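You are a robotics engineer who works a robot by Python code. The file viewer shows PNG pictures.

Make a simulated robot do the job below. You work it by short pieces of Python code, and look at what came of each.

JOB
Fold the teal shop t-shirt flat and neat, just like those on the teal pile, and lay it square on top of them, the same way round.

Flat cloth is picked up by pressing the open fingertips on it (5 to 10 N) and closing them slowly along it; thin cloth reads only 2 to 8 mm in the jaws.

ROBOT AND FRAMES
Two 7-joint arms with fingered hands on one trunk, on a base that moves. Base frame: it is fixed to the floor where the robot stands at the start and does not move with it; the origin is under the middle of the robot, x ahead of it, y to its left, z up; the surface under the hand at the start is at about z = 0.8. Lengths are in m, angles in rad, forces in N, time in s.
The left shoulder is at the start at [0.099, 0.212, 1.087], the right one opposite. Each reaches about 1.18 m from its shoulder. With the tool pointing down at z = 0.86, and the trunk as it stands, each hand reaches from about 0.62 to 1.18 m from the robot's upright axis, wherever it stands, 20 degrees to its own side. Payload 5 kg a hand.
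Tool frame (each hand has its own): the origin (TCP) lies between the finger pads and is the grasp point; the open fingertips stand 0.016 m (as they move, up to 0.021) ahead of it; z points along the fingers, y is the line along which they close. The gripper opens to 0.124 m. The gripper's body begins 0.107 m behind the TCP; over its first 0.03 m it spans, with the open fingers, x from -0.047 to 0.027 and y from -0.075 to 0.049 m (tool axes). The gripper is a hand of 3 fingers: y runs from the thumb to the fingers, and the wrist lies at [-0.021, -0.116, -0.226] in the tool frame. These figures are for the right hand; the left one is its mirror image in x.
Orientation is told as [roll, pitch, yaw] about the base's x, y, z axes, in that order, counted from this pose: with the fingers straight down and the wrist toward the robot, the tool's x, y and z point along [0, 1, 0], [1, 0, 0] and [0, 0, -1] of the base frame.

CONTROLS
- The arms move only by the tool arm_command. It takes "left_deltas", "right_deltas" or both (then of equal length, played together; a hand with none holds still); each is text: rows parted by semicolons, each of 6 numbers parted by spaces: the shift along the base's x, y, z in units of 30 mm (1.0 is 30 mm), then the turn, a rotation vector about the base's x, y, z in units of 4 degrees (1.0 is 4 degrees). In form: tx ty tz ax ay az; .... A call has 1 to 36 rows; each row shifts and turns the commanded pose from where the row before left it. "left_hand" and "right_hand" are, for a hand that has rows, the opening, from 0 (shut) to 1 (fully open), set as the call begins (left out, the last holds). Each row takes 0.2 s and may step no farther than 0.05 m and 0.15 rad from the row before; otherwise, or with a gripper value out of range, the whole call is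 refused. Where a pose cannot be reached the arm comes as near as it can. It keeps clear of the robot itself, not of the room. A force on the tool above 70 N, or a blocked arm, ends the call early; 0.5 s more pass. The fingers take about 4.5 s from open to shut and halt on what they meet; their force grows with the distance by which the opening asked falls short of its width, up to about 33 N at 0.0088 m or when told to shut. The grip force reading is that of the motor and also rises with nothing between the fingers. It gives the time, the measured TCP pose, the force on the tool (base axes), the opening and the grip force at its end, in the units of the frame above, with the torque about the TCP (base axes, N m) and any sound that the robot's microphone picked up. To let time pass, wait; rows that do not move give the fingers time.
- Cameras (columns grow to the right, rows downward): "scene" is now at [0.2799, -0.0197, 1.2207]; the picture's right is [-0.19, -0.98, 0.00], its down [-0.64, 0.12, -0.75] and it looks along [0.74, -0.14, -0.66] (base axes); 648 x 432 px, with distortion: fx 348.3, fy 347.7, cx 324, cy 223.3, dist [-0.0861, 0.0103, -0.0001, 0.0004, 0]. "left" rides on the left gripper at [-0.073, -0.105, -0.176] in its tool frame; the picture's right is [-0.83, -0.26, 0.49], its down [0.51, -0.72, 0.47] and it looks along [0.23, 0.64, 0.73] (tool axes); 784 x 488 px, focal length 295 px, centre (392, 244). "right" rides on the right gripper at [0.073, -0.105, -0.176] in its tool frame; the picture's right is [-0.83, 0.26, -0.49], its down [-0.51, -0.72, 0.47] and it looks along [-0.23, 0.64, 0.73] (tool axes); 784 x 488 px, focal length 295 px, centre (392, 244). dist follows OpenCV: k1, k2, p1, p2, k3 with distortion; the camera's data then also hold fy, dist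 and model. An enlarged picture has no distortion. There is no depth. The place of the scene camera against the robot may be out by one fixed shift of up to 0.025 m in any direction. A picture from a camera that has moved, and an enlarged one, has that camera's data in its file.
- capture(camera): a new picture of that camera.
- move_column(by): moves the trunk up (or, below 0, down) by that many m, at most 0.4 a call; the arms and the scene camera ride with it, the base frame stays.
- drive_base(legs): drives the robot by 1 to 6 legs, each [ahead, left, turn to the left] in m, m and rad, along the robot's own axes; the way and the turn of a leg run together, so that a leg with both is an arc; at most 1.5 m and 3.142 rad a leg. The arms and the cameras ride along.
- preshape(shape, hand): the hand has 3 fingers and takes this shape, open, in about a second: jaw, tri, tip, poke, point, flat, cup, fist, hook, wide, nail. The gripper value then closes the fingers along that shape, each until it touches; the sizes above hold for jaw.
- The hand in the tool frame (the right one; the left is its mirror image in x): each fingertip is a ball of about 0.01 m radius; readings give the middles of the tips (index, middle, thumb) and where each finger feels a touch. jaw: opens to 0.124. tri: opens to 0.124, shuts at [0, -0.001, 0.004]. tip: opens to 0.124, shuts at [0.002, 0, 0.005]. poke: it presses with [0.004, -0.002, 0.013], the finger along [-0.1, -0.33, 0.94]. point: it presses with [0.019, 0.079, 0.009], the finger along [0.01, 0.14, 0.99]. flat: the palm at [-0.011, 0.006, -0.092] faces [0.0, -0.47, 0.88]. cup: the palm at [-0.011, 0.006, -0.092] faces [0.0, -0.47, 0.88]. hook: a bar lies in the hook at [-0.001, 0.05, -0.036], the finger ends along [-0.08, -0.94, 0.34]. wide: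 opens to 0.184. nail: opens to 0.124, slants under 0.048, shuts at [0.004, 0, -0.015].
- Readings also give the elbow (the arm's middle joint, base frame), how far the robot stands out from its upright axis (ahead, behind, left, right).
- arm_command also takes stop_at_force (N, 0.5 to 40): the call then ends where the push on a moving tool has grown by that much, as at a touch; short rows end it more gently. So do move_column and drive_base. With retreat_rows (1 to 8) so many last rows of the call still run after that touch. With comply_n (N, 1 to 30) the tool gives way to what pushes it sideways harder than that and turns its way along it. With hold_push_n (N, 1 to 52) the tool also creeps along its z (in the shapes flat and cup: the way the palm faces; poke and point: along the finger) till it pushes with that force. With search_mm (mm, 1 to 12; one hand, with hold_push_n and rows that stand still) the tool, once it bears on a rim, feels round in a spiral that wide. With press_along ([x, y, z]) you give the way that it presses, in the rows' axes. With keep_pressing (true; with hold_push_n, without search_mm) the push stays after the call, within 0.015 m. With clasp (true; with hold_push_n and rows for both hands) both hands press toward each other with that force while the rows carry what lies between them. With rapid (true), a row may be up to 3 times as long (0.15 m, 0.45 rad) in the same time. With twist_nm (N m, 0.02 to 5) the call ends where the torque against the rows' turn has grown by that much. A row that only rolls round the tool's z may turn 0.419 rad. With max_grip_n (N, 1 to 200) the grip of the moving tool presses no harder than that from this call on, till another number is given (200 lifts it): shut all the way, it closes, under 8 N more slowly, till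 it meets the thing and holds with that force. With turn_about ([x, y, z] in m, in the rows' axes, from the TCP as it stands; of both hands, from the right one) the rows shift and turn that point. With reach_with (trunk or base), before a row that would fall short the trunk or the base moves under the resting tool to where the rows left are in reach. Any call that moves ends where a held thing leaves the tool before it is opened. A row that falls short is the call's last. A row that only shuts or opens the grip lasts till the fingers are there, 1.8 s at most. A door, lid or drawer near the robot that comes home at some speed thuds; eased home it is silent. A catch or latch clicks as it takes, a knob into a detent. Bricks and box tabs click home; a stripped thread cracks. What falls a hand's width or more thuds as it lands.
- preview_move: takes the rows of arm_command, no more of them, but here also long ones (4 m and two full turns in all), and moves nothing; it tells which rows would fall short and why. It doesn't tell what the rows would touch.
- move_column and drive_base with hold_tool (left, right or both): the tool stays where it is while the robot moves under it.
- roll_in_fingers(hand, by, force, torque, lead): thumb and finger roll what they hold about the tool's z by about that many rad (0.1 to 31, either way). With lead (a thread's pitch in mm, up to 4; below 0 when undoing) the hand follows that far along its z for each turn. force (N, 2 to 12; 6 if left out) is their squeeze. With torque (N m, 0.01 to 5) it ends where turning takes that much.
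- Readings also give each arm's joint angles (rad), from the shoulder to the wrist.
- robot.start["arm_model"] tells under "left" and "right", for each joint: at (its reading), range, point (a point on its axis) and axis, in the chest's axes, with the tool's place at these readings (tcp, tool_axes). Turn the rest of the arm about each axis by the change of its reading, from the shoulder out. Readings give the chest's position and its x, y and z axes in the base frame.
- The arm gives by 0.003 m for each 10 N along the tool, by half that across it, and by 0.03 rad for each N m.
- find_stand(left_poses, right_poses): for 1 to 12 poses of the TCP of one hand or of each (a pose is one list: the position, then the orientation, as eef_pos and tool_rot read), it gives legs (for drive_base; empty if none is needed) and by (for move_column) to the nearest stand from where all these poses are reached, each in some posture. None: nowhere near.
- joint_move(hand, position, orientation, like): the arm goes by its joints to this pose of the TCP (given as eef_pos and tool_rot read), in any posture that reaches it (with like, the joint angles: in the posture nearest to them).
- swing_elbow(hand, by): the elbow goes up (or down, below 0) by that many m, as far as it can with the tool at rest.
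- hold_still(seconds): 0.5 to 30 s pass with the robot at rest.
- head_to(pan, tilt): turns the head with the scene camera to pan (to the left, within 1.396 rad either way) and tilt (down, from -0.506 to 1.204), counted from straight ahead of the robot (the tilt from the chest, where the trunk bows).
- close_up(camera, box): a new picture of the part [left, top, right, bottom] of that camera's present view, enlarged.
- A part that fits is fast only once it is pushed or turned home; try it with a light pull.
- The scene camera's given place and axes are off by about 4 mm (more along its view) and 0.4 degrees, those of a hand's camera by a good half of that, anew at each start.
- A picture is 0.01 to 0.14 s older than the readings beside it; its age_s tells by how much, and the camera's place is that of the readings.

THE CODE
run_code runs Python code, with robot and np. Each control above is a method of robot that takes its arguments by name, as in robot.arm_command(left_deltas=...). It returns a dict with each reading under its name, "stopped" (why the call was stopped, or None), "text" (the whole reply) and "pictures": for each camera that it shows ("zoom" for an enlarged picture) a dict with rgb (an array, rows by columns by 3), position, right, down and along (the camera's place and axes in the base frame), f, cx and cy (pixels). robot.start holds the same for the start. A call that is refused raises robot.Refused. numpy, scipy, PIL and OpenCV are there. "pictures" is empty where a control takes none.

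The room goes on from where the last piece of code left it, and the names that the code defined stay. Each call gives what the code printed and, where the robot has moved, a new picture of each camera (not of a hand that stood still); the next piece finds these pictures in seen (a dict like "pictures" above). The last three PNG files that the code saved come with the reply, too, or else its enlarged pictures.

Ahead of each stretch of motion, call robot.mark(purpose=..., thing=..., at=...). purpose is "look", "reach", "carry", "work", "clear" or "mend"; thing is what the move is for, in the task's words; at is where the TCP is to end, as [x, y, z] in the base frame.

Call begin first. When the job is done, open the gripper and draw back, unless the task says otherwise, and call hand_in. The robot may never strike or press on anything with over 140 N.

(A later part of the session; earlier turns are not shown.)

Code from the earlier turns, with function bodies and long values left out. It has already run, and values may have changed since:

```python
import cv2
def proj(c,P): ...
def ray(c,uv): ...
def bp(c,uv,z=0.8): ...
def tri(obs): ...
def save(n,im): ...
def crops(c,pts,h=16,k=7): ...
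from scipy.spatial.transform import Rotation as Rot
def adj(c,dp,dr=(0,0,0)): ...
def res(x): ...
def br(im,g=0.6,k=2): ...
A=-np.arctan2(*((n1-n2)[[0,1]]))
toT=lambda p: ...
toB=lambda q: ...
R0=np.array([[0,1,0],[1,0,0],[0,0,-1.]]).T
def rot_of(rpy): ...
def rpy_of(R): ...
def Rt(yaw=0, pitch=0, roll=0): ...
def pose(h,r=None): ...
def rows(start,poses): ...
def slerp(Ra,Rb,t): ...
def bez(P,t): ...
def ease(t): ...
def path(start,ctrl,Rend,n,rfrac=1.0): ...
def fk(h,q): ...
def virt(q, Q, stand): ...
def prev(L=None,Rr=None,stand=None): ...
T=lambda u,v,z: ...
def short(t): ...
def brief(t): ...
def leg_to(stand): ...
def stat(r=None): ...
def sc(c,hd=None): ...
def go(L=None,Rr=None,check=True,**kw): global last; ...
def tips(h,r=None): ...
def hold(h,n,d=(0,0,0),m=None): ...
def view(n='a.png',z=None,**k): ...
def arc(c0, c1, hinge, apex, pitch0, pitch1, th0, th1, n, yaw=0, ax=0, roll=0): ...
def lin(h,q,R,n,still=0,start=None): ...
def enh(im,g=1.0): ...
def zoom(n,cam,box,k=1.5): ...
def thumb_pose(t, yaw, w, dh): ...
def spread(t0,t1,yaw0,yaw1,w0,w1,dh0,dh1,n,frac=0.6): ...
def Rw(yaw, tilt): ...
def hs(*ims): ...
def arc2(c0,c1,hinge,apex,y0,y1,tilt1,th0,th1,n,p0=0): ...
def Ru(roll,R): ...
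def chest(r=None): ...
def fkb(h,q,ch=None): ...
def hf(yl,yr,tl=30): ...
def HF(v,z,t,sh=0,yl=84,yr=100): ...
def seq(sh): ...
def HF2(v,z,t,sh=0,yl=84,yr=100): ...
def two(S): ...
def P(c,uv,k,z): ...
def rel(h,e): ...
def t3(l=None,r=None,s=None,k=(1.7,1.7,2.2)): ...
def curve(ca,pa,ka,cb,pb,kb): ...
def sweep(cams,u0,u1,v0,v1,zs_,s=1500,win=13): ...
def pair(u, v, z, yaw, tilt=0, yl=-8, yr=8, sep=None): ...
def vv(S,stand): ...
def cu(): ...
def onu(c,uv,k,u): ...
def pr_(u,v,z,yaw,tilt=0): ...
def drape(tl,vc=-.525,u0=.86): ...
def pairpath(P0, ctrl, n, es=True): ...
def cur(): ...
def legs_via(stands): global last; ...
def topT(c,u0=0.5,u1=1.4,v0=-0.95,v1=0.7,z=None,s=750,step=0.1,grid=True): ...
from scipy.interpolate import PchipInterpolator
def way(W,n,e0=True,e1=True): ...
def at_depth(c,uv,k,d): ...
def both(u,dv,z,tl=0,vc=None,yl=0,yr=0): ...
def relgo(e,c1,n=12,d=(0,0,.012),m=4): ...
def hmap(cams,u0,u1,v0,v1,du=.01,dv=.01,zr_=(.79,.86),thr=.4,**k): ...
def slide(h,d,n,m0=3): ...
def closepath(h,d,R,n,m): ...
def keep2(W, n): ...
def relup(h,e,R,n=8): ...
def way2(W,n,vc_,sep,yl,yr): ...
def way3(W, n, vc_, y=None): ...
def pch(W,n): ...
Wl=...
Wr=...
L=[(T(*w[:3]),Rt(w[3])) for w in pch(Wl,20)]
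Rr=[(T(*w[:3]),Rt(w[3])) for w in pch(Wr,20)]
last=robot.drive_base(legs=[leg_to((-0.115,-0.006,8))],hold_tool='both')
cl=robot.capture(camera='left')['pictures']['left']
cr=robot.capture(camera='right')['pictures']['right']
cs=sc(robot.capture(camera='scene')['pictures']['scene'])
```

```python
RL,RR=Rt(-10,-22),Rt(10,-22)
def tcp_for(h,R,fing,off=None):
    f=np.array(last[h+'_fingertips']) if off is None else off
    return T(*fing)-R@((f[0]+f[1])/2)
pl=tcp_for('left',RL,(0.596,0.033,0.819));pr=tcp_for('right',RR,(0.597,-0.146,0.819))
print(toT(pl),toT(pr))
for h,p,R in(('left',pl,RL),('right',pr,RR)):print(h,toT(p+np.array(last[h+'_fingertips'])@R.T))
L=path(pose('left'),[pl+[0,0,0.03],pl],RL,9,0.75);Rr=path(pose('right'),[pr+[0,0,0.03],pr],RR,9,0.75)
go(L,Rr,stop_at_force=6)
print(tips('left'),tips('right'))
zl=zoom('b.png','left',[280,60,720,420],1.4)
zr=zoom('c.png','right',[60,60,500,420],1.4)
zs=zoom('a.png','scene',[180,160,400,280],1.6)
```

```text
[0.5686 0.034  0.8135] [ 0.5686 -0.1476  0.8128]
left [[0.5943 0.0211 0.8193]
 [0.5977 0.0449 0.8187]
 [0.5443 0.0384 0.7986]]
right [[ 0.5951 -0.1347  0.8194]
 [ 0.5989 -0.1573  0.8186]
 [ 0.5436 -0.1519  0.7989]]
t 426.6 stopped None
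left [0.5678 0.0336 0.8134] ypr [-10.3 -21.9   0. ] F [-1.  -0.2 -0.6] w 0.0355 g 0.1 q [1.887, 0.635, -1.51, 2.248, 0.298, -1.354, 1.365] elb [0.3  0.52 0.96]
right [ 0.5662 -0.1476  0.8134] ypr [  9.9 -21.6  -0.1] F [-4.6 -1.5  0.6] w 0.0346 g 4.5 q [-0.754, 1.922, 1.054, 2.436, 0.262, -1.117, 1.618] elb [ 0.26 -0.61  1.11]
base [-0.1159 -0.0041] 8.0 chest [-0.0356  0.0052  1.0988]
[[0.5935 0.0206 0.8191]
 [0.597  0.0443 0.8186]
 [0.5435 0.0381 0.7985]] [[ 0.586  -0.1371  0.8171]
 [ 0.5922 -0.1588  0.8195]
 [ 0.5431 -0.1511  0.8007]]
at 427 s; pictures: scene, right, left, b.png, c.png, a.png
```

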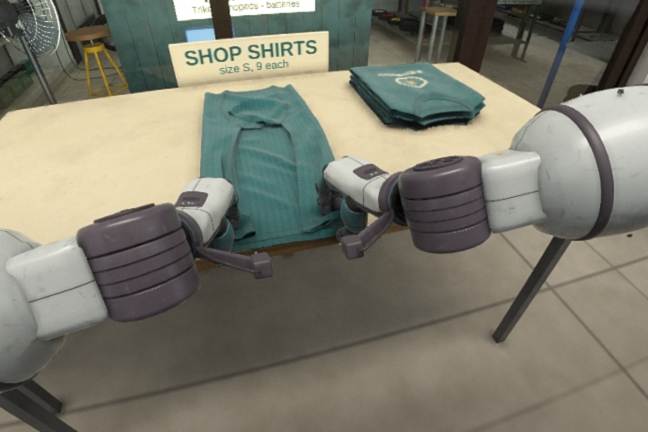

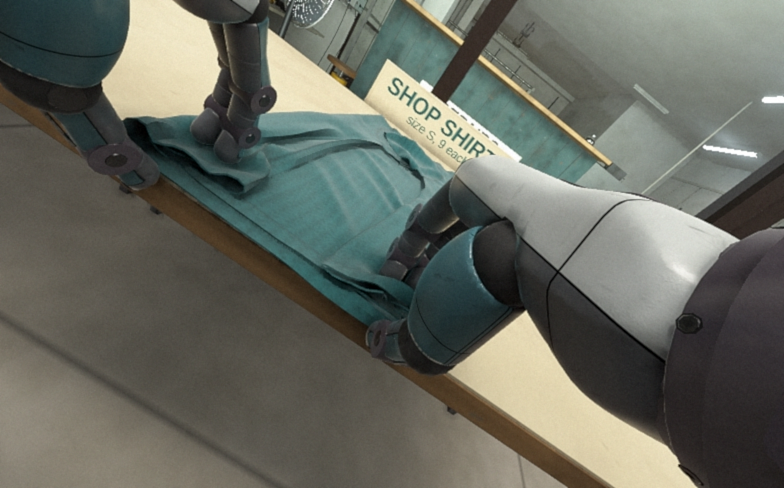

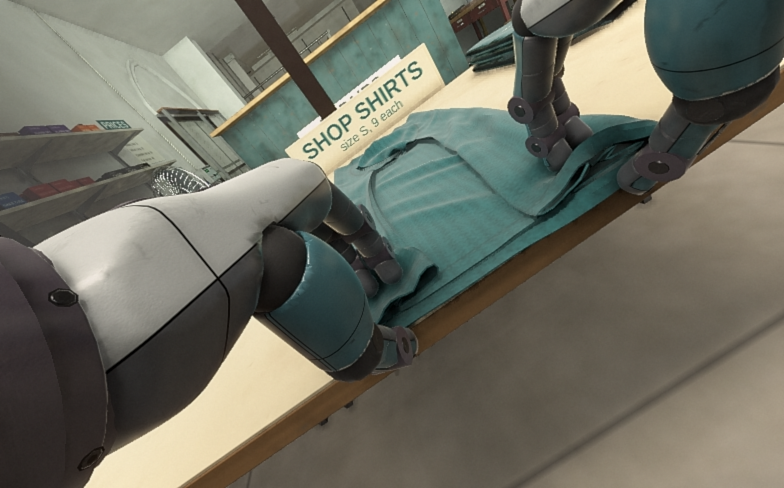

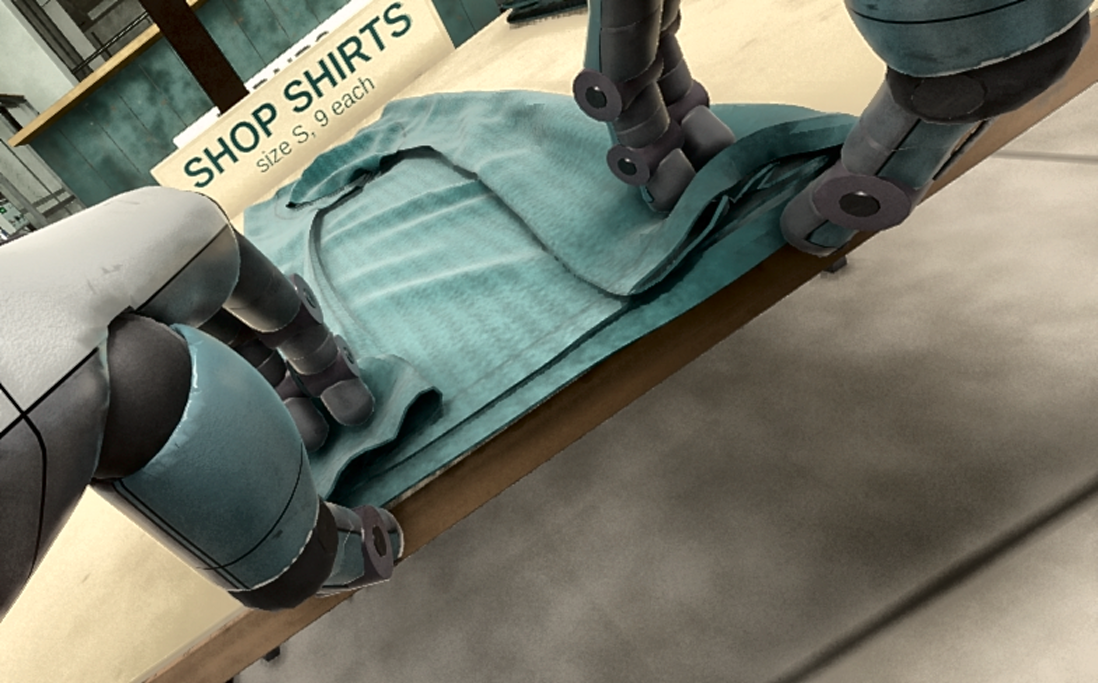

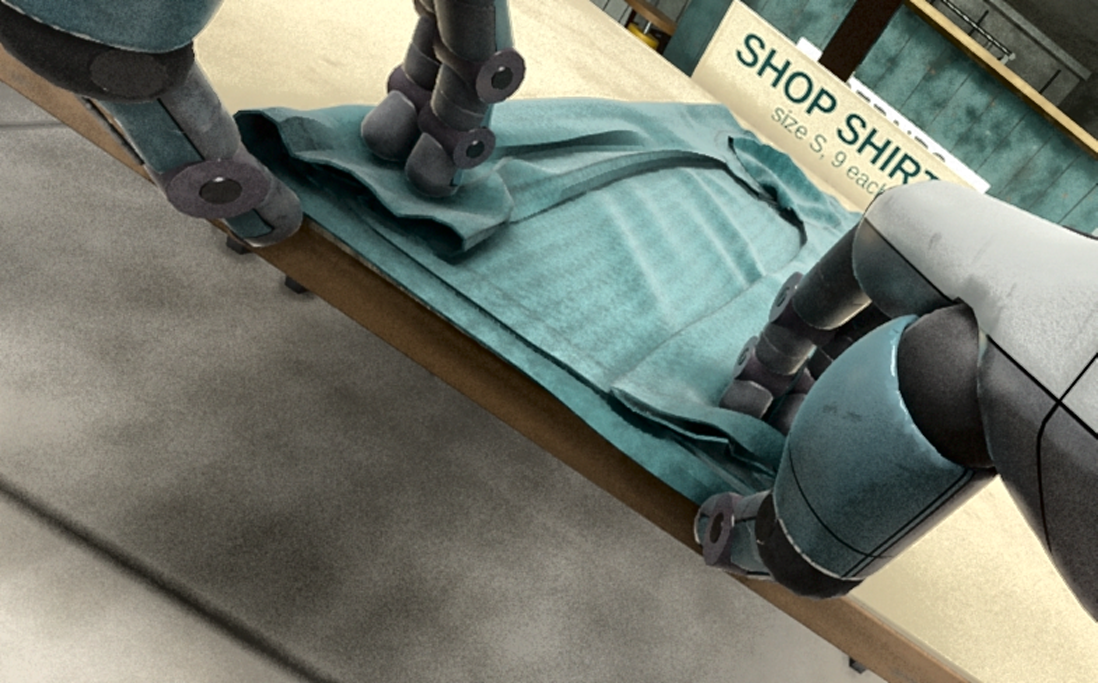

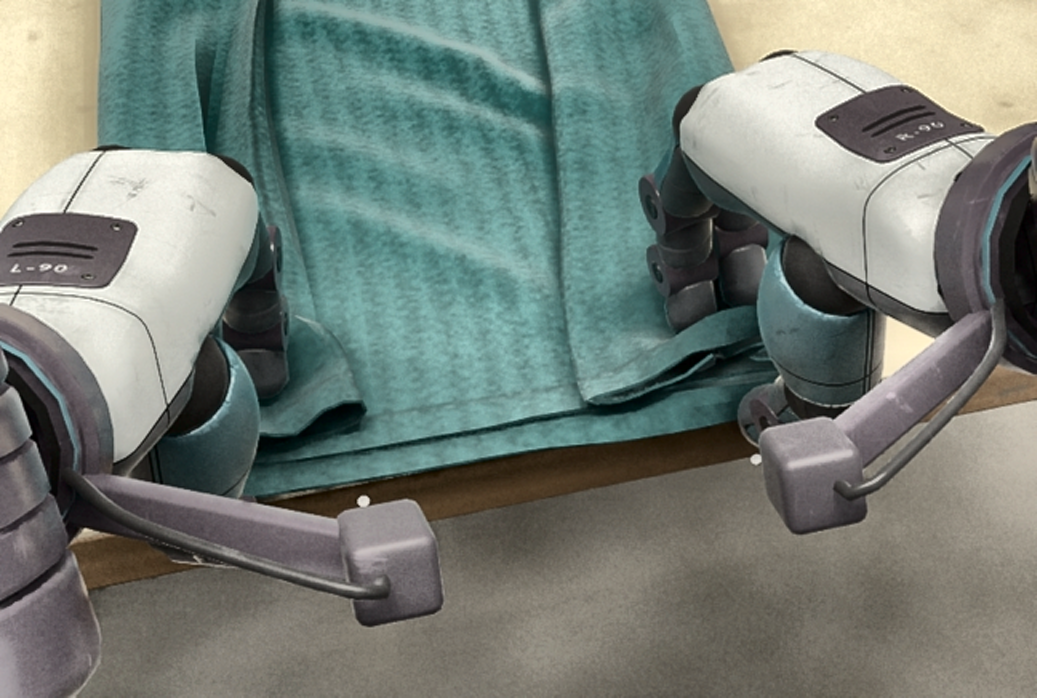

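```python
go(hold('left',3,(-0.002,0,-0.0055),2),hold('right',3,(-0.004,0,-0.0045),2),stop_at_force=8)
print(tips('left'),tips('right'))
zl=zoom('b.png','left',[500,80,700,230],1.2)
zr=zoom('c.png','right',[80,80,280,230],1.2)
z2=zoom('a.png','right',[300,230,460,380],1.2)
```

```text
t 427.6 stopped None
left [0.566  0.0335 0.8081] ypr [-10.3 -21.9   0. ] F [-0.6 -0.1 -0.2] w 0.0355 g 0.1 q [1.887, 0.635, -1.524, 2.25, 0.286, -1.353, 1.377] elb [0.3  0.52 0.96]
right [ 0.564  -0.1475  0.8092] ypr [  9.9 -21.8  -0.1] F [ 0.2 -0.6  2.4] w 0.0324 g 0.8 q [-0.764, 1.922, 1.049, 2.44, 0.241, -1.121, 1.628] elb [ 0.26 -0.61  1.1 ]
base [-0.1157 -0.004 ] 8.0 chest [-0.0352  0.0054  1.0987]
[[0.5917 0.0205 0.8138]
 [0.5952 0.0442 0.8133]
 [0.5417 0.038  0.7932]] [[ 0.5881 -0.136   0.8139]
 [ 0.5922 -0.1575  0.814 ]
 [ 0.5409 -0.151   0.7964]]
at 428 s; pictures: scene, right, left, b.png, c.png, a.png
```

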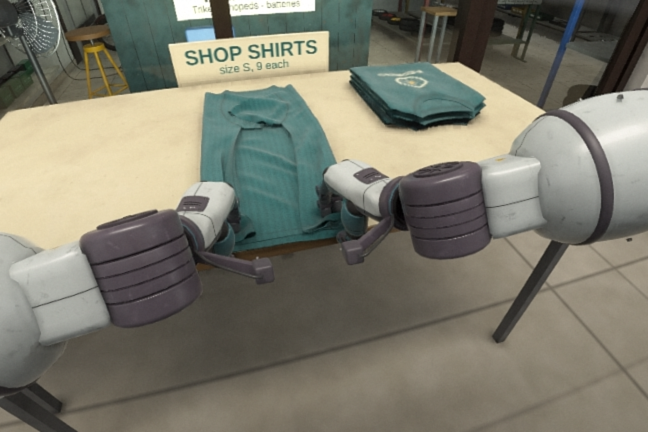

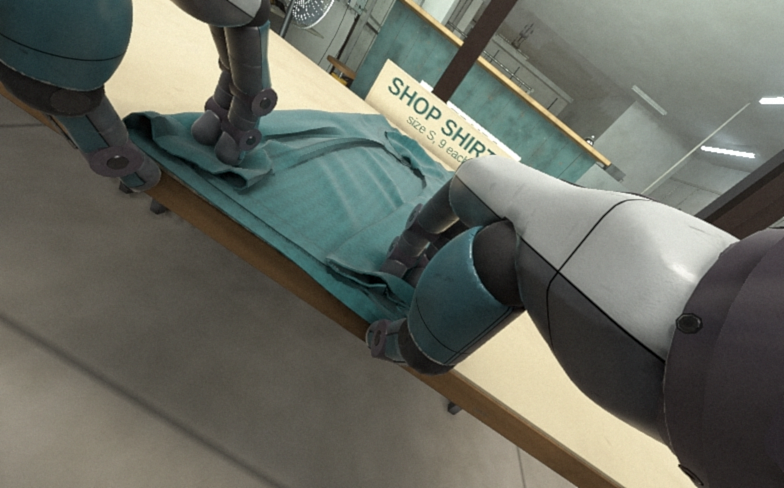

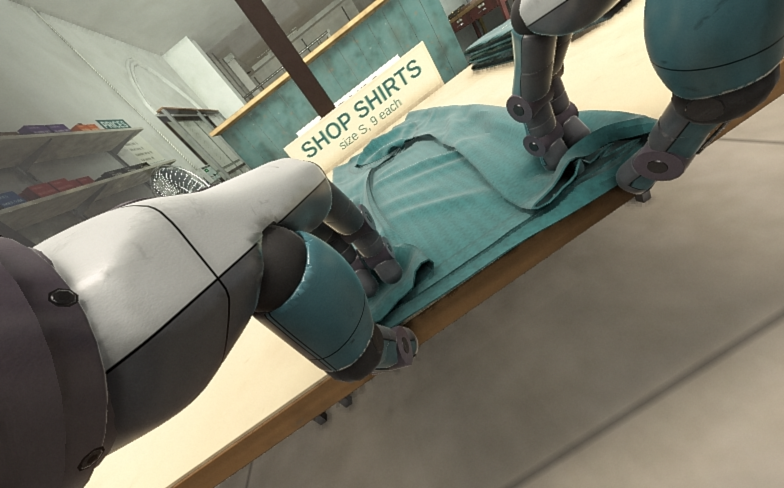

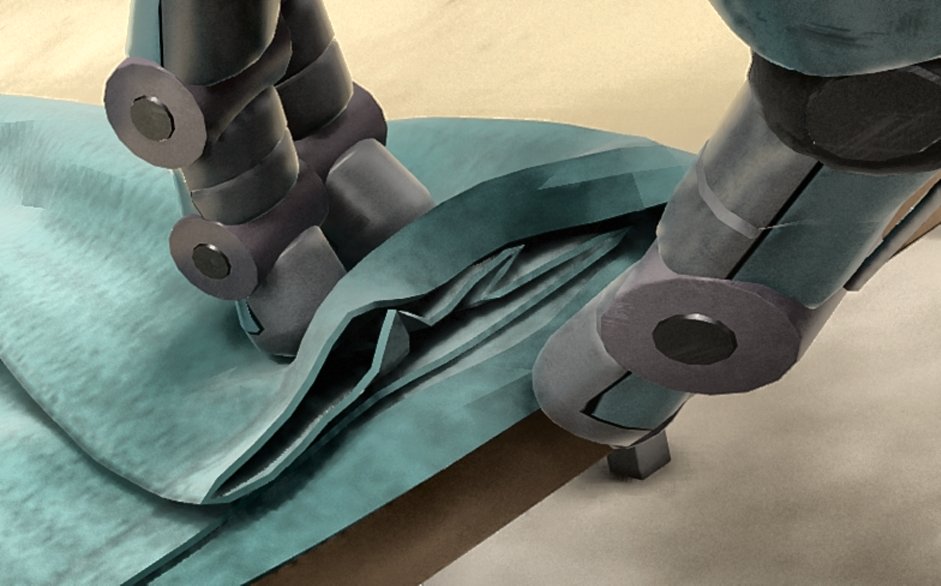

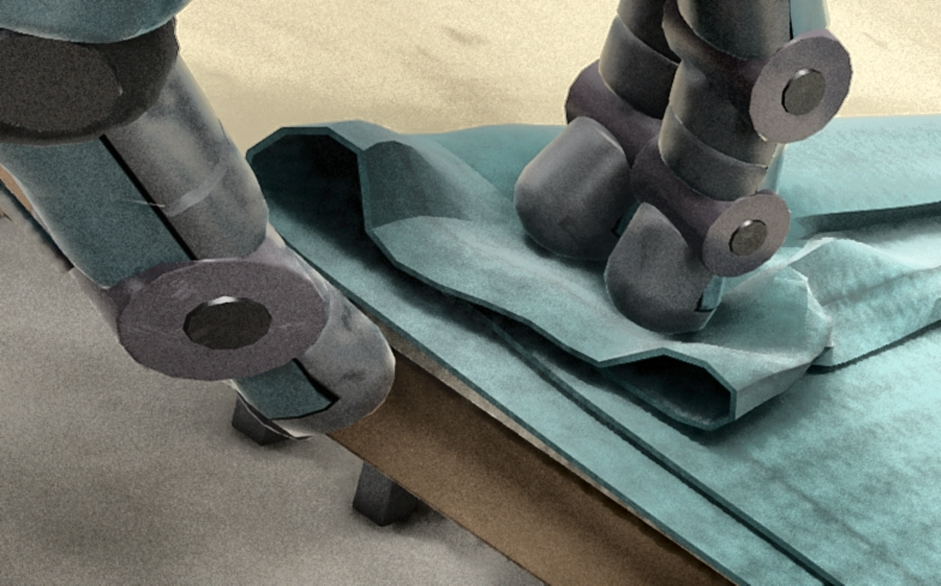

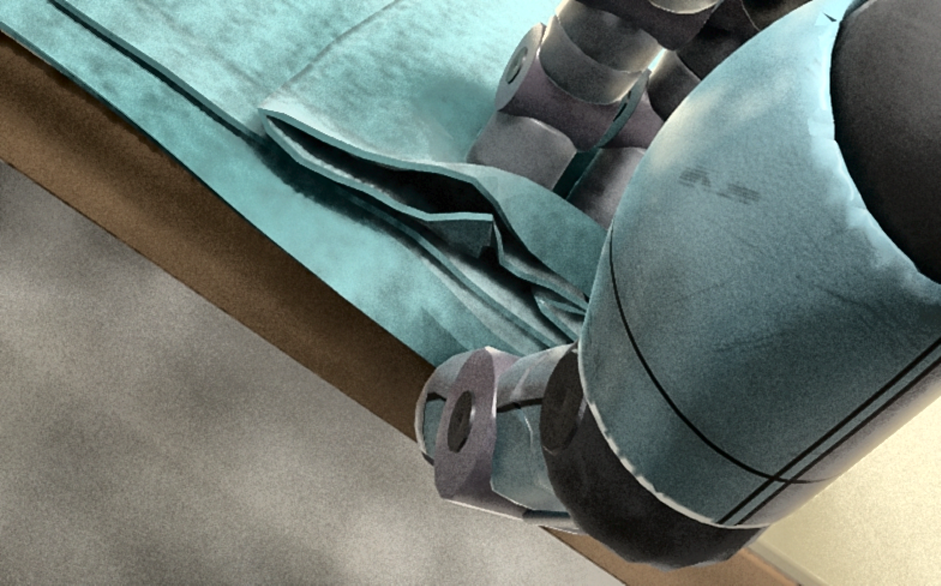

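```python
print(last['left_fingertips'],last['right_fingertips'])
def tcpF(h,fing,w,yaw,pitch):
    R=Rt(yaw,pitch);sx=1 if h=='right' else -1
    off=np.array([-0.004*sx,0.0103+w/2,0.005])
    return T(*fing)-R@off,R
def thumbF(h,fing,w,yaw,pitch):
    p,R=tcpF(h,fing,w,yaw,pitch);return toT(p+R@np.array([0,-0.011-w/2,0.0035]))
for h,f,w,y,pt in(('right',(0.590,-0.1468,0.8138),0.046,10,-24),('right',(0.588,-0.147,0.8138),0.033,10,-27),('right',(0.5575,-0.149,0.8138),0,10,-32),('left',(0.593,0.0325,0.811),0.0355,-10,-22),('left',(0.5585,0.035,0.811),0,-10,-32)):
    print(h,toT(tcpF(h,f,w,y,pt)[0]),thumbF(h,f,w,y,pt))
print(brief(prev([tcpF('left',(0.5585,0.035,0.811),0,-10,-32)],[tcpF('right',(0.5575,-0.149,0.8138),0,10,-32)])))
```

```text
[[-0.0082, 0.0277, 0.005], [0.0158, 0.0268, 0.0052], [0.0001, -0.0285, 0.0046]] [[0.0072, 0.0257, 0.0052], [-0.0147, 0.026, 0.0053], [0.0005, -0.0264, 0.0032]]
right [ 0.5573 -0.1485  0.8048] [ 0.5282 -0.1536  0.7878]
right [ 0.5616 -0.1476  0.8061] [ 0.539  -0.1516  0.7905]
right [ 0.5456 -0.147   0.8126] [ 0.5382 -0.1483  0.8038]
left [0.5648 0.0334 0.8051] [0.5399 0.0378 0.7911]
left [0.5466 0.033  0.8098] [0.5392 0.0343 0.801 ]
OK
at 428 s; pictures: scene
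```

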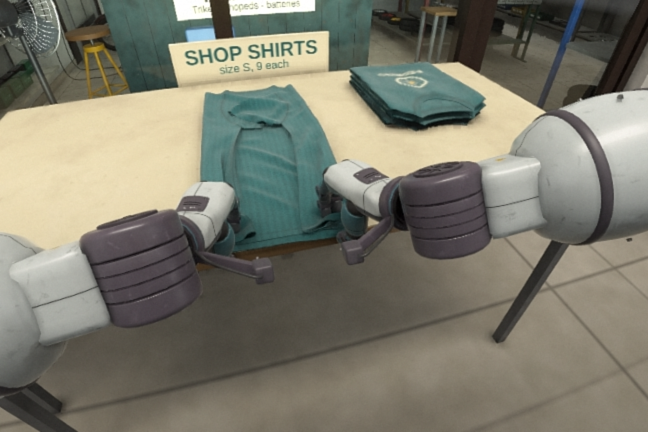

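```python
p,R=tcpF('right',(0.590,-0.1468,0.8138),0.046,10,-25)
pl,Rl=tcpF('left',(0.5935,0.0325,0.811),0.0355,-10,-22)
go(lin('left',pl,Rl,3,1),lin('right',p,R,3,1),right_hand=0.046/0.124)
print(tips('left'),tips('right'))
zl=zoom('b.png','left',[500,80,720,240],1.2)
zr=zoom('c.png','right',[80,80,280,230],1.2)
```

```text
t 429.2 stopped None
left [0.5655 0.0334 0.8058] ypr [ -9.8 -22.    0.1] F [-0.4 -0.1  1.1] w 0.0374 g 0.0 q [1.881, 0.632, -1.525, 2.25, 0.276, -1.361, 1.382] elb [0.3  0.52 0.96]
right [ 0.5573 -0.1487  0.8045] ypr [  9.8 -25.   -0.1] F [ 0.1 -0.2  1. ] w 0.0466 g 0.1 q [-0.803, 1.909, 1.037, 2.463, 0.122, -1.141, 1.677] elb [ 0.26 -0.61  1.09]
base [-0.1158 -0.0041] 8.0 chest [-0.0353  0.0053  1.0987]
[[0.591  0.021  0.8133]
 [0.5962 0.0436 0.812 ]
 [0.5412 0.0377 0.7909]] [[ 0.5878 -0.1343  0.8144]
 [ 0.5932 -0.1591  0.8138]
 [ 0.5288 -0.1536  0.7869]]
at 429 s; pictures: scene, right, b.png, c.png
```

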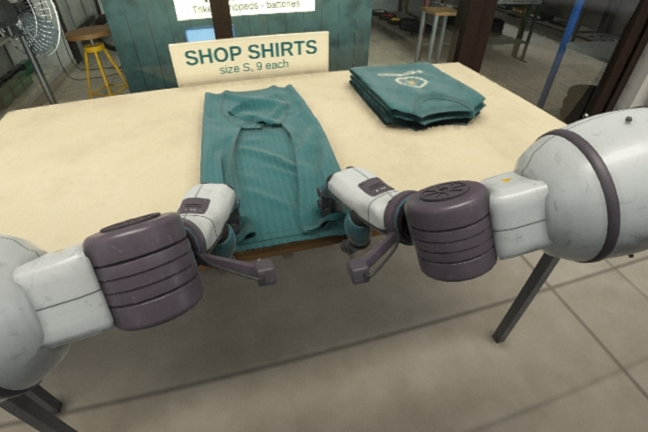

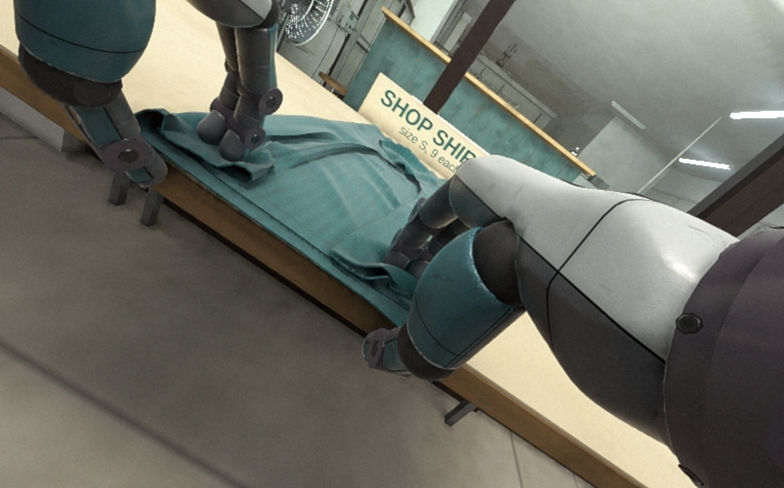

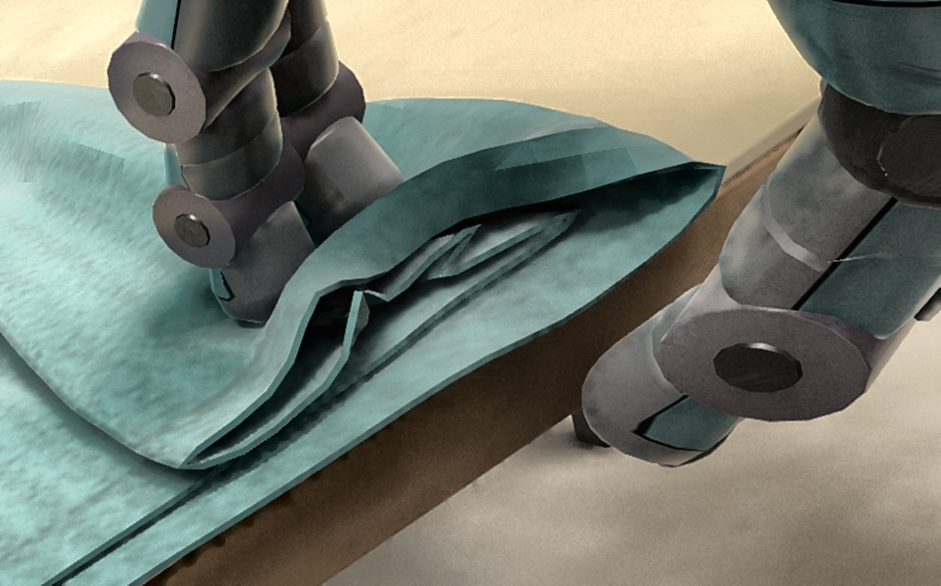

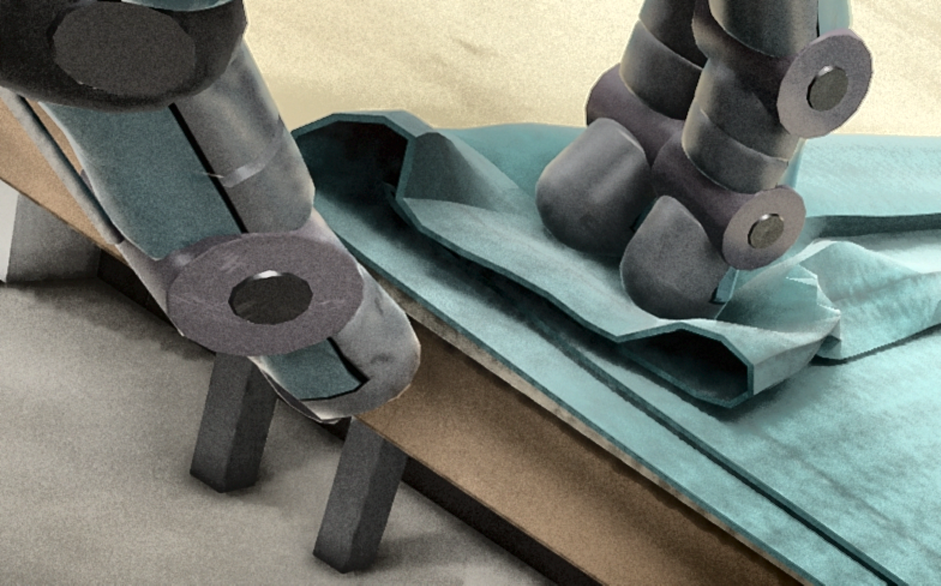

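```python
def scoop(h,w0,u0,v0,z,yaw,p0,p1,tu,n=11,rate=0.0055):
    o=[];m=w0/rate
    for k in range(1,n+1):
        w=max(0,w0-rate*k);pt=p0+(p1-p0)*min(1,k/(m-1))
        u=min(u0,tu+(w+0.0213)*np.cos(np.radians(pt))*np.cos(np.radians(yaw)))
        o.append(tcpF(h,(u,v0+(u-u0)*np.tan(np.radians(yaw))*0.3,z),w,yaw,pt))
    return o
L=scoop('left',0.0355,0.5935,0.0325,0.8108,-10,-22,-32,0.540);Rr=scoop('right',0.0466,0.590,-0.1468,0.8132,10,-25,-32,0.5392)
go(L,Rr,left_hand=0,right_hand=0)
print(tips('left'),tips('right'))
zl=zoom('b.png','left',[300,60,720,400],1.4)
zr=zoom('c.png','right',[60,60,480,400],1.4)
```

```text
t 431.9 stopped None
left [0.5456 0.0331 0.8101] ypr [ -9.8 -32.1  -0.3] F [-1.3 -0.7  2.9] w 0.0012 g 32.9 q [1.815, 0.661, -1.571, 2.332, -0.003, -1.377, 1.459] elb [0.28 0.53 0.94]
right [ 0.5455 -0.1463  0.8138] ypr [ 10.  -32.3   0.4] F [1.8 0.3 5. ] w 0.0 g 33.3 q [-0.815, 1.895, 0.969, 2.51, -0.103, -1.19, 1.78] elb [ 0.25 -0.62  1.09]
base [-0.1157 -0.004 ] 8.0 chest [-0.0357  0.0056  1.0992]
[[0.56   0.0252 0.8124]
 [0.5619 0.0458 0.816 ]
 [0.5435 0.036  0.805 ]] [[ 0.5566 -0.1359  0.8162]
 [ 0.5605 -0.1594  0.8155]
 [ 0.5394 -0.1472  0.8063]]
at 432 s; pictures: scene, right, left, b.png, c.png
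```

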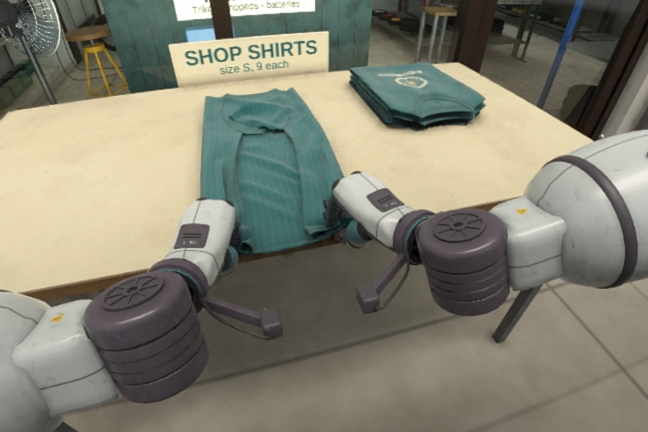

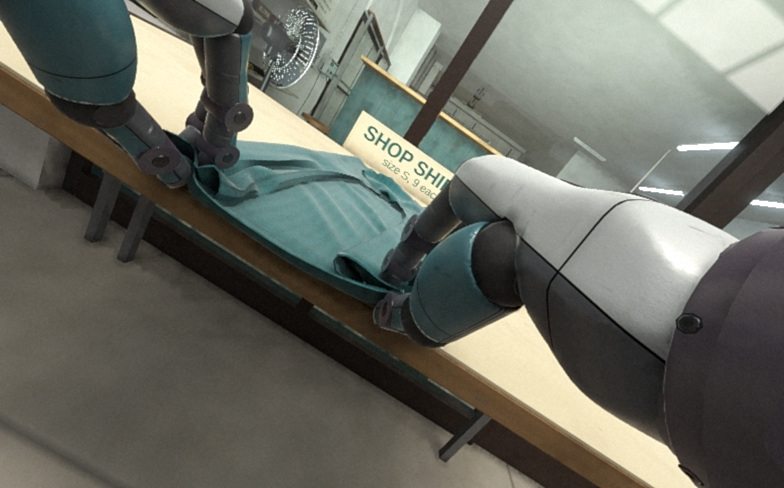

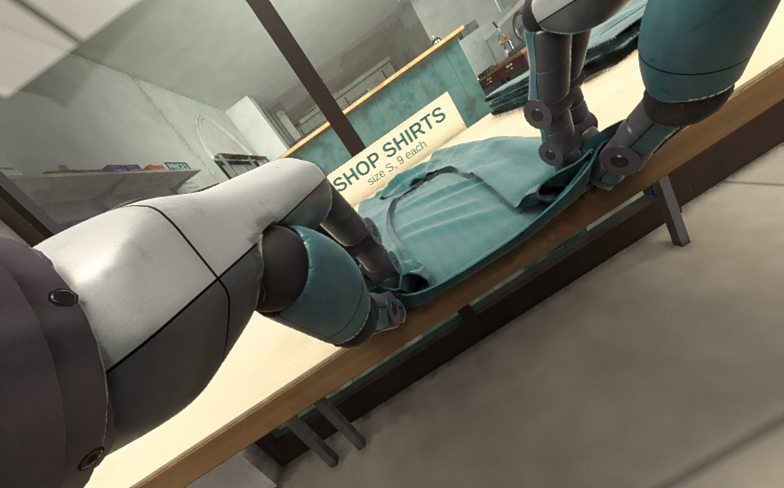

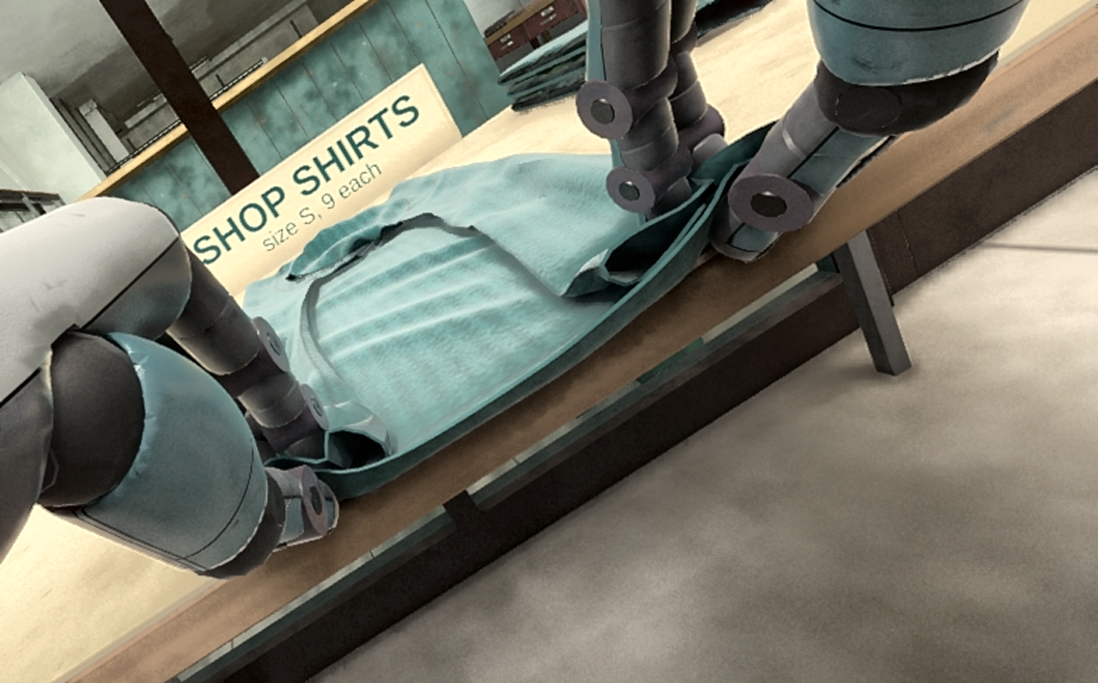

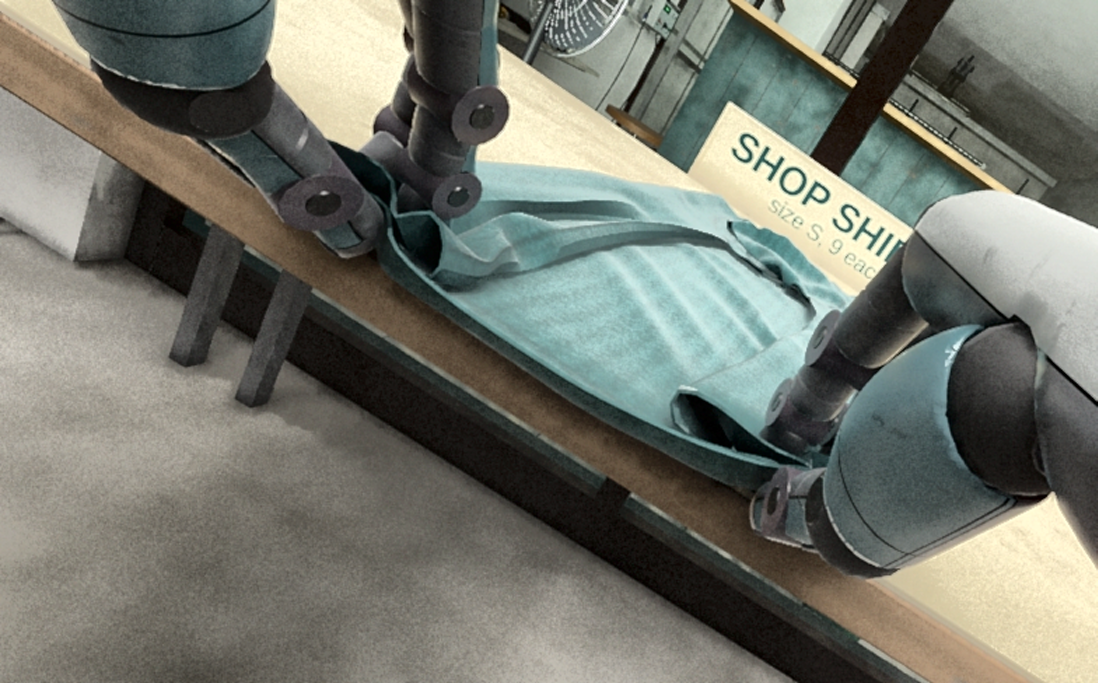

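```python
robot.mark(purpose='work',thing='teal t-shirt, fold the hem up to the shoulders',at=list(map(float,T(1.18,-0.158,0.835))))
def way4(W,n,y=None,e=ease):
    # rows (u,v,z,sep,pitch) of the middle; each hand pitches about its own axis
    a,b=toT(pose('left')[0]),toT(pose('right')[0]);c=(a+b)/2
    E=[np.degrees(Rot.from_matrix(pose(h)[1]@R0.T).as_euler('ZYX')-[A,0,0]) for h in('left','right')]
    y0=[E[0][0],E[1][0]];y=y or y0;d=(a-b)/2;d[1]=0
    W=np.array([[*c,a[1]-b[1],(E[0][1]+E[1][1])/2]]+[list(w) for w in W],float)
    s=np.r_[0,np.cumsum(np.linalg.norm(np.diff(W[:,:4],axis=0)*[1,1,1,.5],axis=1)+1e-6)];f=PchipInterpolator(s,W)
    L=[];Rr=[]
    for i in range(1,n+1):
        k=e(i/n);u,v,z,sp,t=f(s[-1]*k);q=d*(1-k)
        L.append((T(*(np.array([u,v+sp/2,z])+q)),Rt(y0[0]+(y[0]-y0[0])*k,t)));Rr.append((T(*(np.array([u,v-sp/2,z])-q)),Rt(y0[1]+(y[1]-y0[1])*k,t)))
    return L,Rr
L,Rr=way4([(0.549,-0.057,0.86,0.18,-30),(0.59,-0.062,0.955,0.182,-18),(0.665,-0.066,1.03,0.182,-5)],14)
go(L,Rr)
zs=zoom('a.png','scene',[120,0,440,250],1.6)
cl=robot.capture(camera='left')['pictures']['left'];save('b.png',cv2.resize(enh(cl['rgb']),None,fx=1.5,fy=1.5,interpolation=cv2.INTER_CUBIC))
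cr=robot.capture(camera='right')['pictures']['right'];save('c.png',cv2.resize(enh(cr['rgb']),None,fx=1.5,fy=1.5,interpolation=cv2.INTER_CUBIC))
```

```text
['right hand would fall short: row 1, 2, 3 (row 1: joint 4 at its end (1 is at the shoulder); short by 0.009 m and 0.0 rad; another posture of the arm reaches the last pose; with reach_with the robot looks for a place from which the rows are in reach)']
Traceback (most recent call last):
  File "code182", line 15, in <module>
    go(L,Rr)
    ~~^^^^^^
  File "code13", line 9, in go
    if 'every row' not in t: print(short(t));raise RuntimeError('not in reach')
                                             ^^^^^^^^^^^^^^^^^^^^^^^^^^^^^^^^^^
RuntimeError: not in reach
at 432 s; pictures: scene
```

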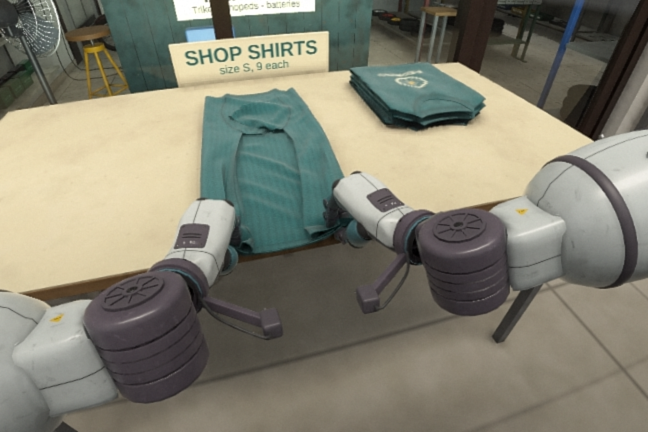

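```python
L,Rr=way4([(0.549,-0.057,0.835,0.18,-25),(0.56,-0.059,0.885,0.181,-16),(0.60,-0.062,0.965,0.182,-9),(0.665,-0.066,1.03,0.182,-3)],14)
print(brief(prev(L,Rr)))
go(L,Rr)
zs=zoom('a.png','scene',[120,0,440,250],1.6)
cl=robot.capture(camera='left')['pictures']['left'];save('b.png',cv2.resize(enh(cl['rgb']),None,fx=1.5,fy=1.5,interpolation=cv2.INTER_CUBIC))
cr=robot.capture(camera='right')['pictures']['right'];save('c.png',cv2.resize(enh(cr['rgb']),None,fx=1.5,fy=1.5,interpolation=cv2.INTER_CUBIC))
```

```text
OK
t 435.5 stopped None
left [0.6655 0.0247 1.0291] ypr [-9.8 -3.   0. ] F [-0.6 -0.4 -0.6] w 0.001 g 33.7 q [2.236, 0.443, -1.267, 1.792, 1.077, -1.499, 0.984] elb [0.37 0.45 1.11]
right [ 0.6644 -0.1573  1.0274] ypr [10.3 -2.8 -0.2] F [ 0.1  0.  -0.6] w 0.0 g 33.4 q [-0.325, 2.096, 1.176, 2.005, 1.339, -1.152, 0.979] elb [ 0.29 -0.56  1.23]
base [-0.1158 -0.0041] 8.0 chest [-0.0349  0.0053  1.0984]
at 437 s; pictures: scene, right, left, a.png, b.png, c.png
```

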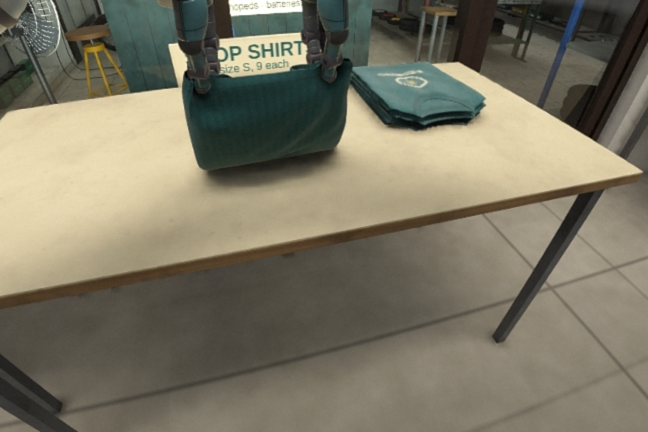

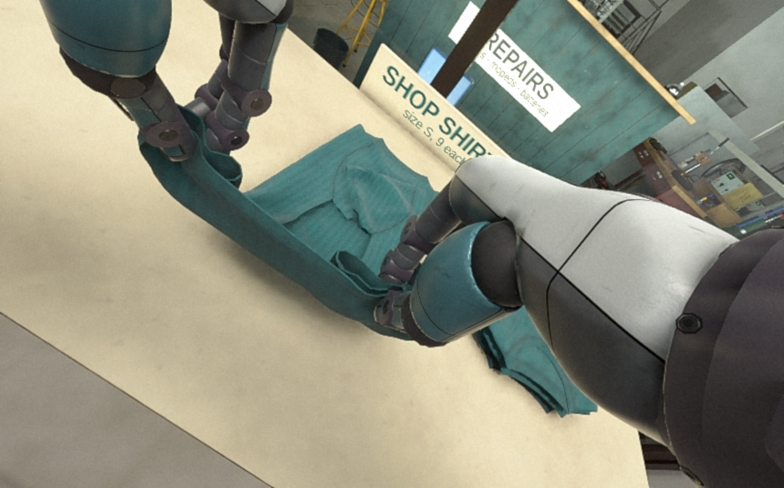

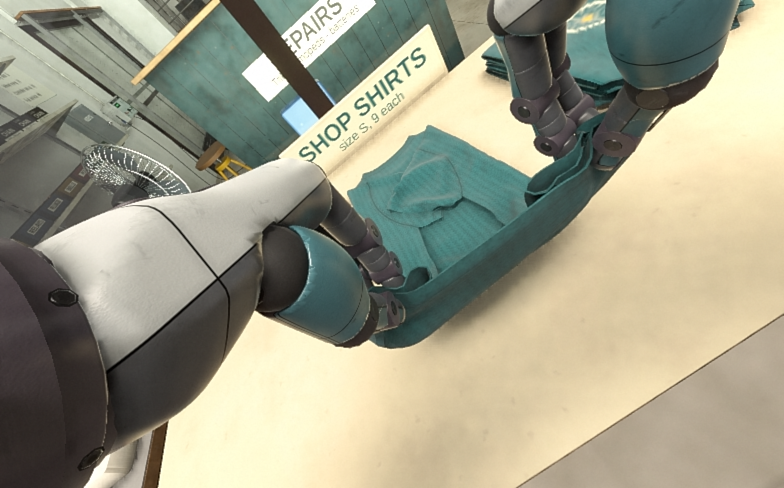

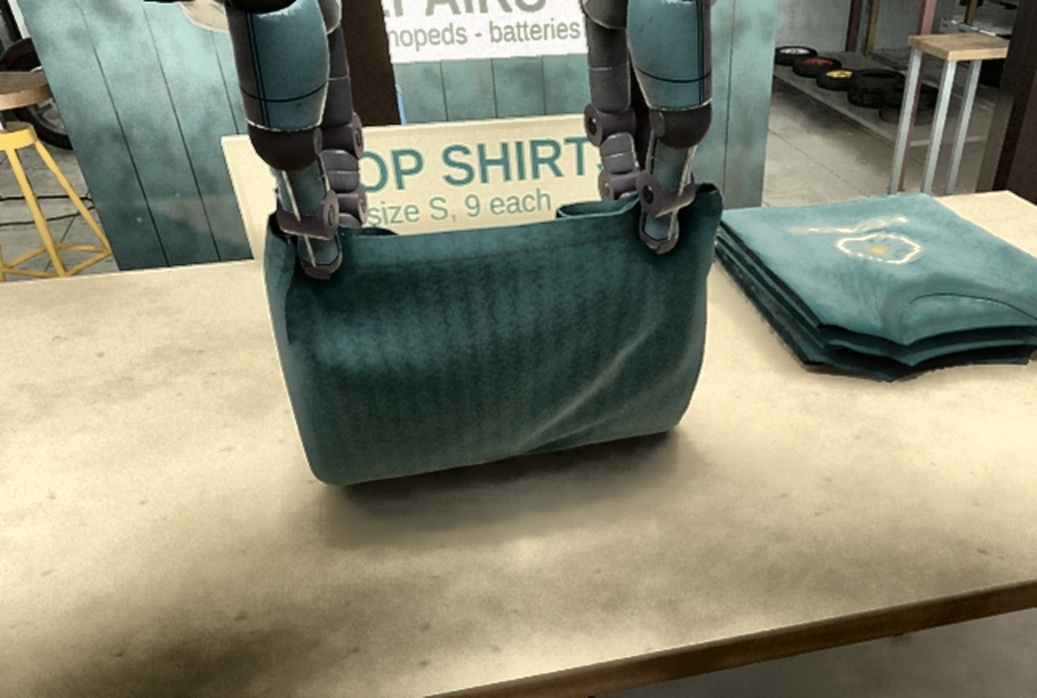

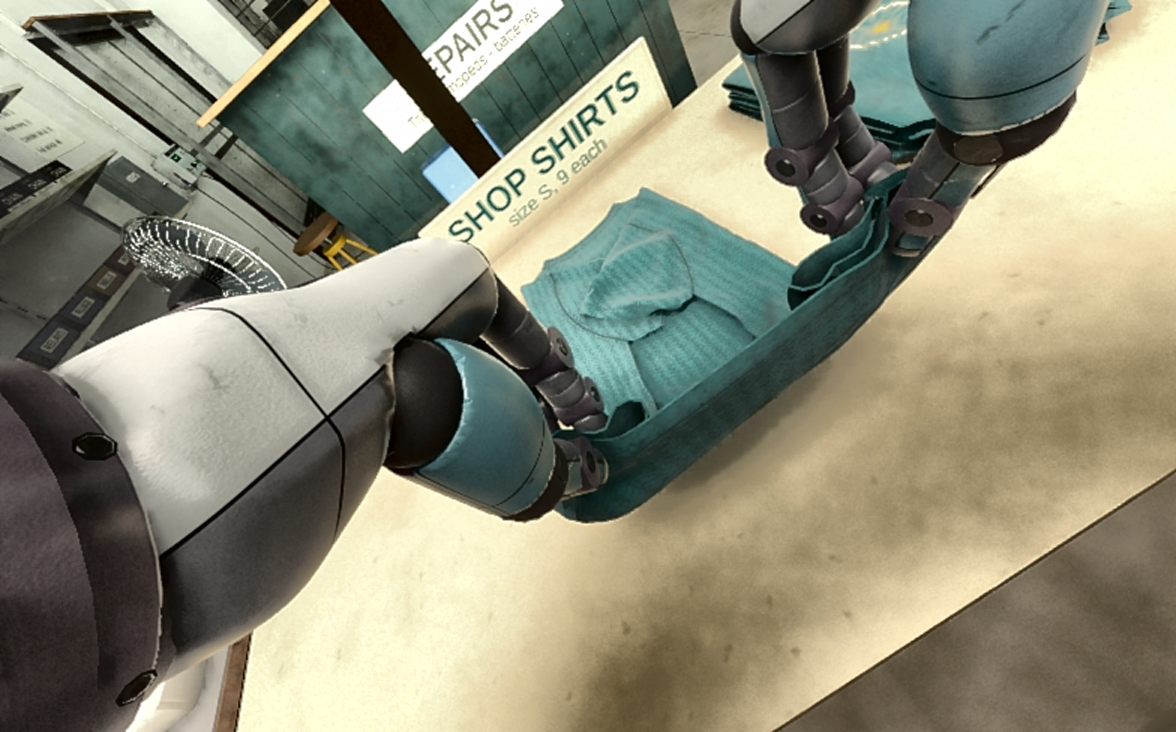

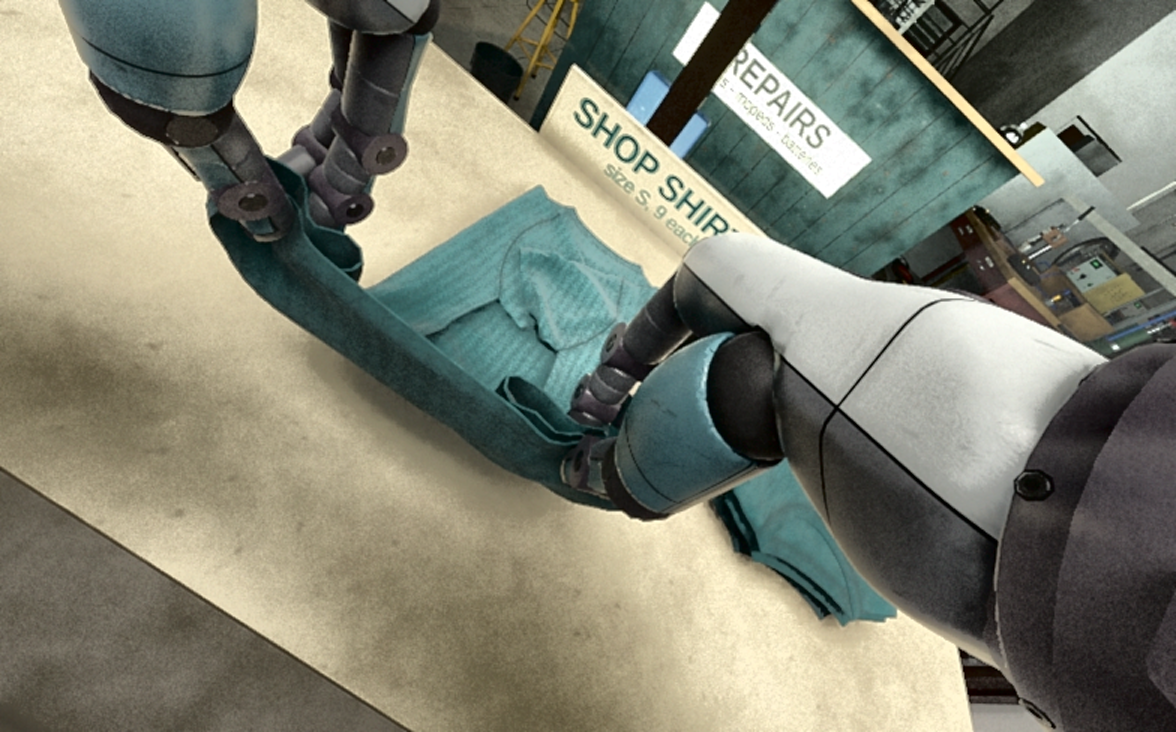

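```python
zl,zr=cl,cr;K=(1.5,1.5,1)
print('L corner',t3(l=(521,286),r=(541,184),k=K),'L tip',t3(l=(545,262),r=(574,206),k=K),'R tip',t3(l=(613,204),r=(641,266),k=K),'R corner',P(cl,(643,187),1.5,0.811))
save('a.png',np.hstack([enh(topT(c,0.9,1.36,-0.26,0.12,z=0.80,s=1600,step=0.05)) for c in (cl,cr)]))
st=(0.185,-0.004,8)
S=[((T(1.07,0.022,0.955),Rt(-10,8)),(T(1.07,-0.16,0.955),Rt(10,8))),((T(1.18,0.022,0.84),Rt(-10,20)),(T(1.18,-0.16,0.84),Rt(10,20))),((T(1.195,0.04,0.816),Rt(-7,0)),(T(1.195,-0.18,0.816),Rt(5,0)))]
for st in ((0.185,-0.004,8),(0.215,-0.004,8)):print(brief(prev(*two(S),stand=st)))
```

```text
L corner (array([1.2056, 0.0623, 0.7976]), array([0.001, 0.001])) L tip (array([1.2627, 0.0068, 0.7711]), array([0.0027, 0.0027])) R tip (array([ 1.2797, -0.1564,  0.7593]), array([0.0005, 0.0005])) R corner [ 1.1731 -0.1916  0.811 ]
OK
OK
at 442 s; pictures: scene, a.png
```

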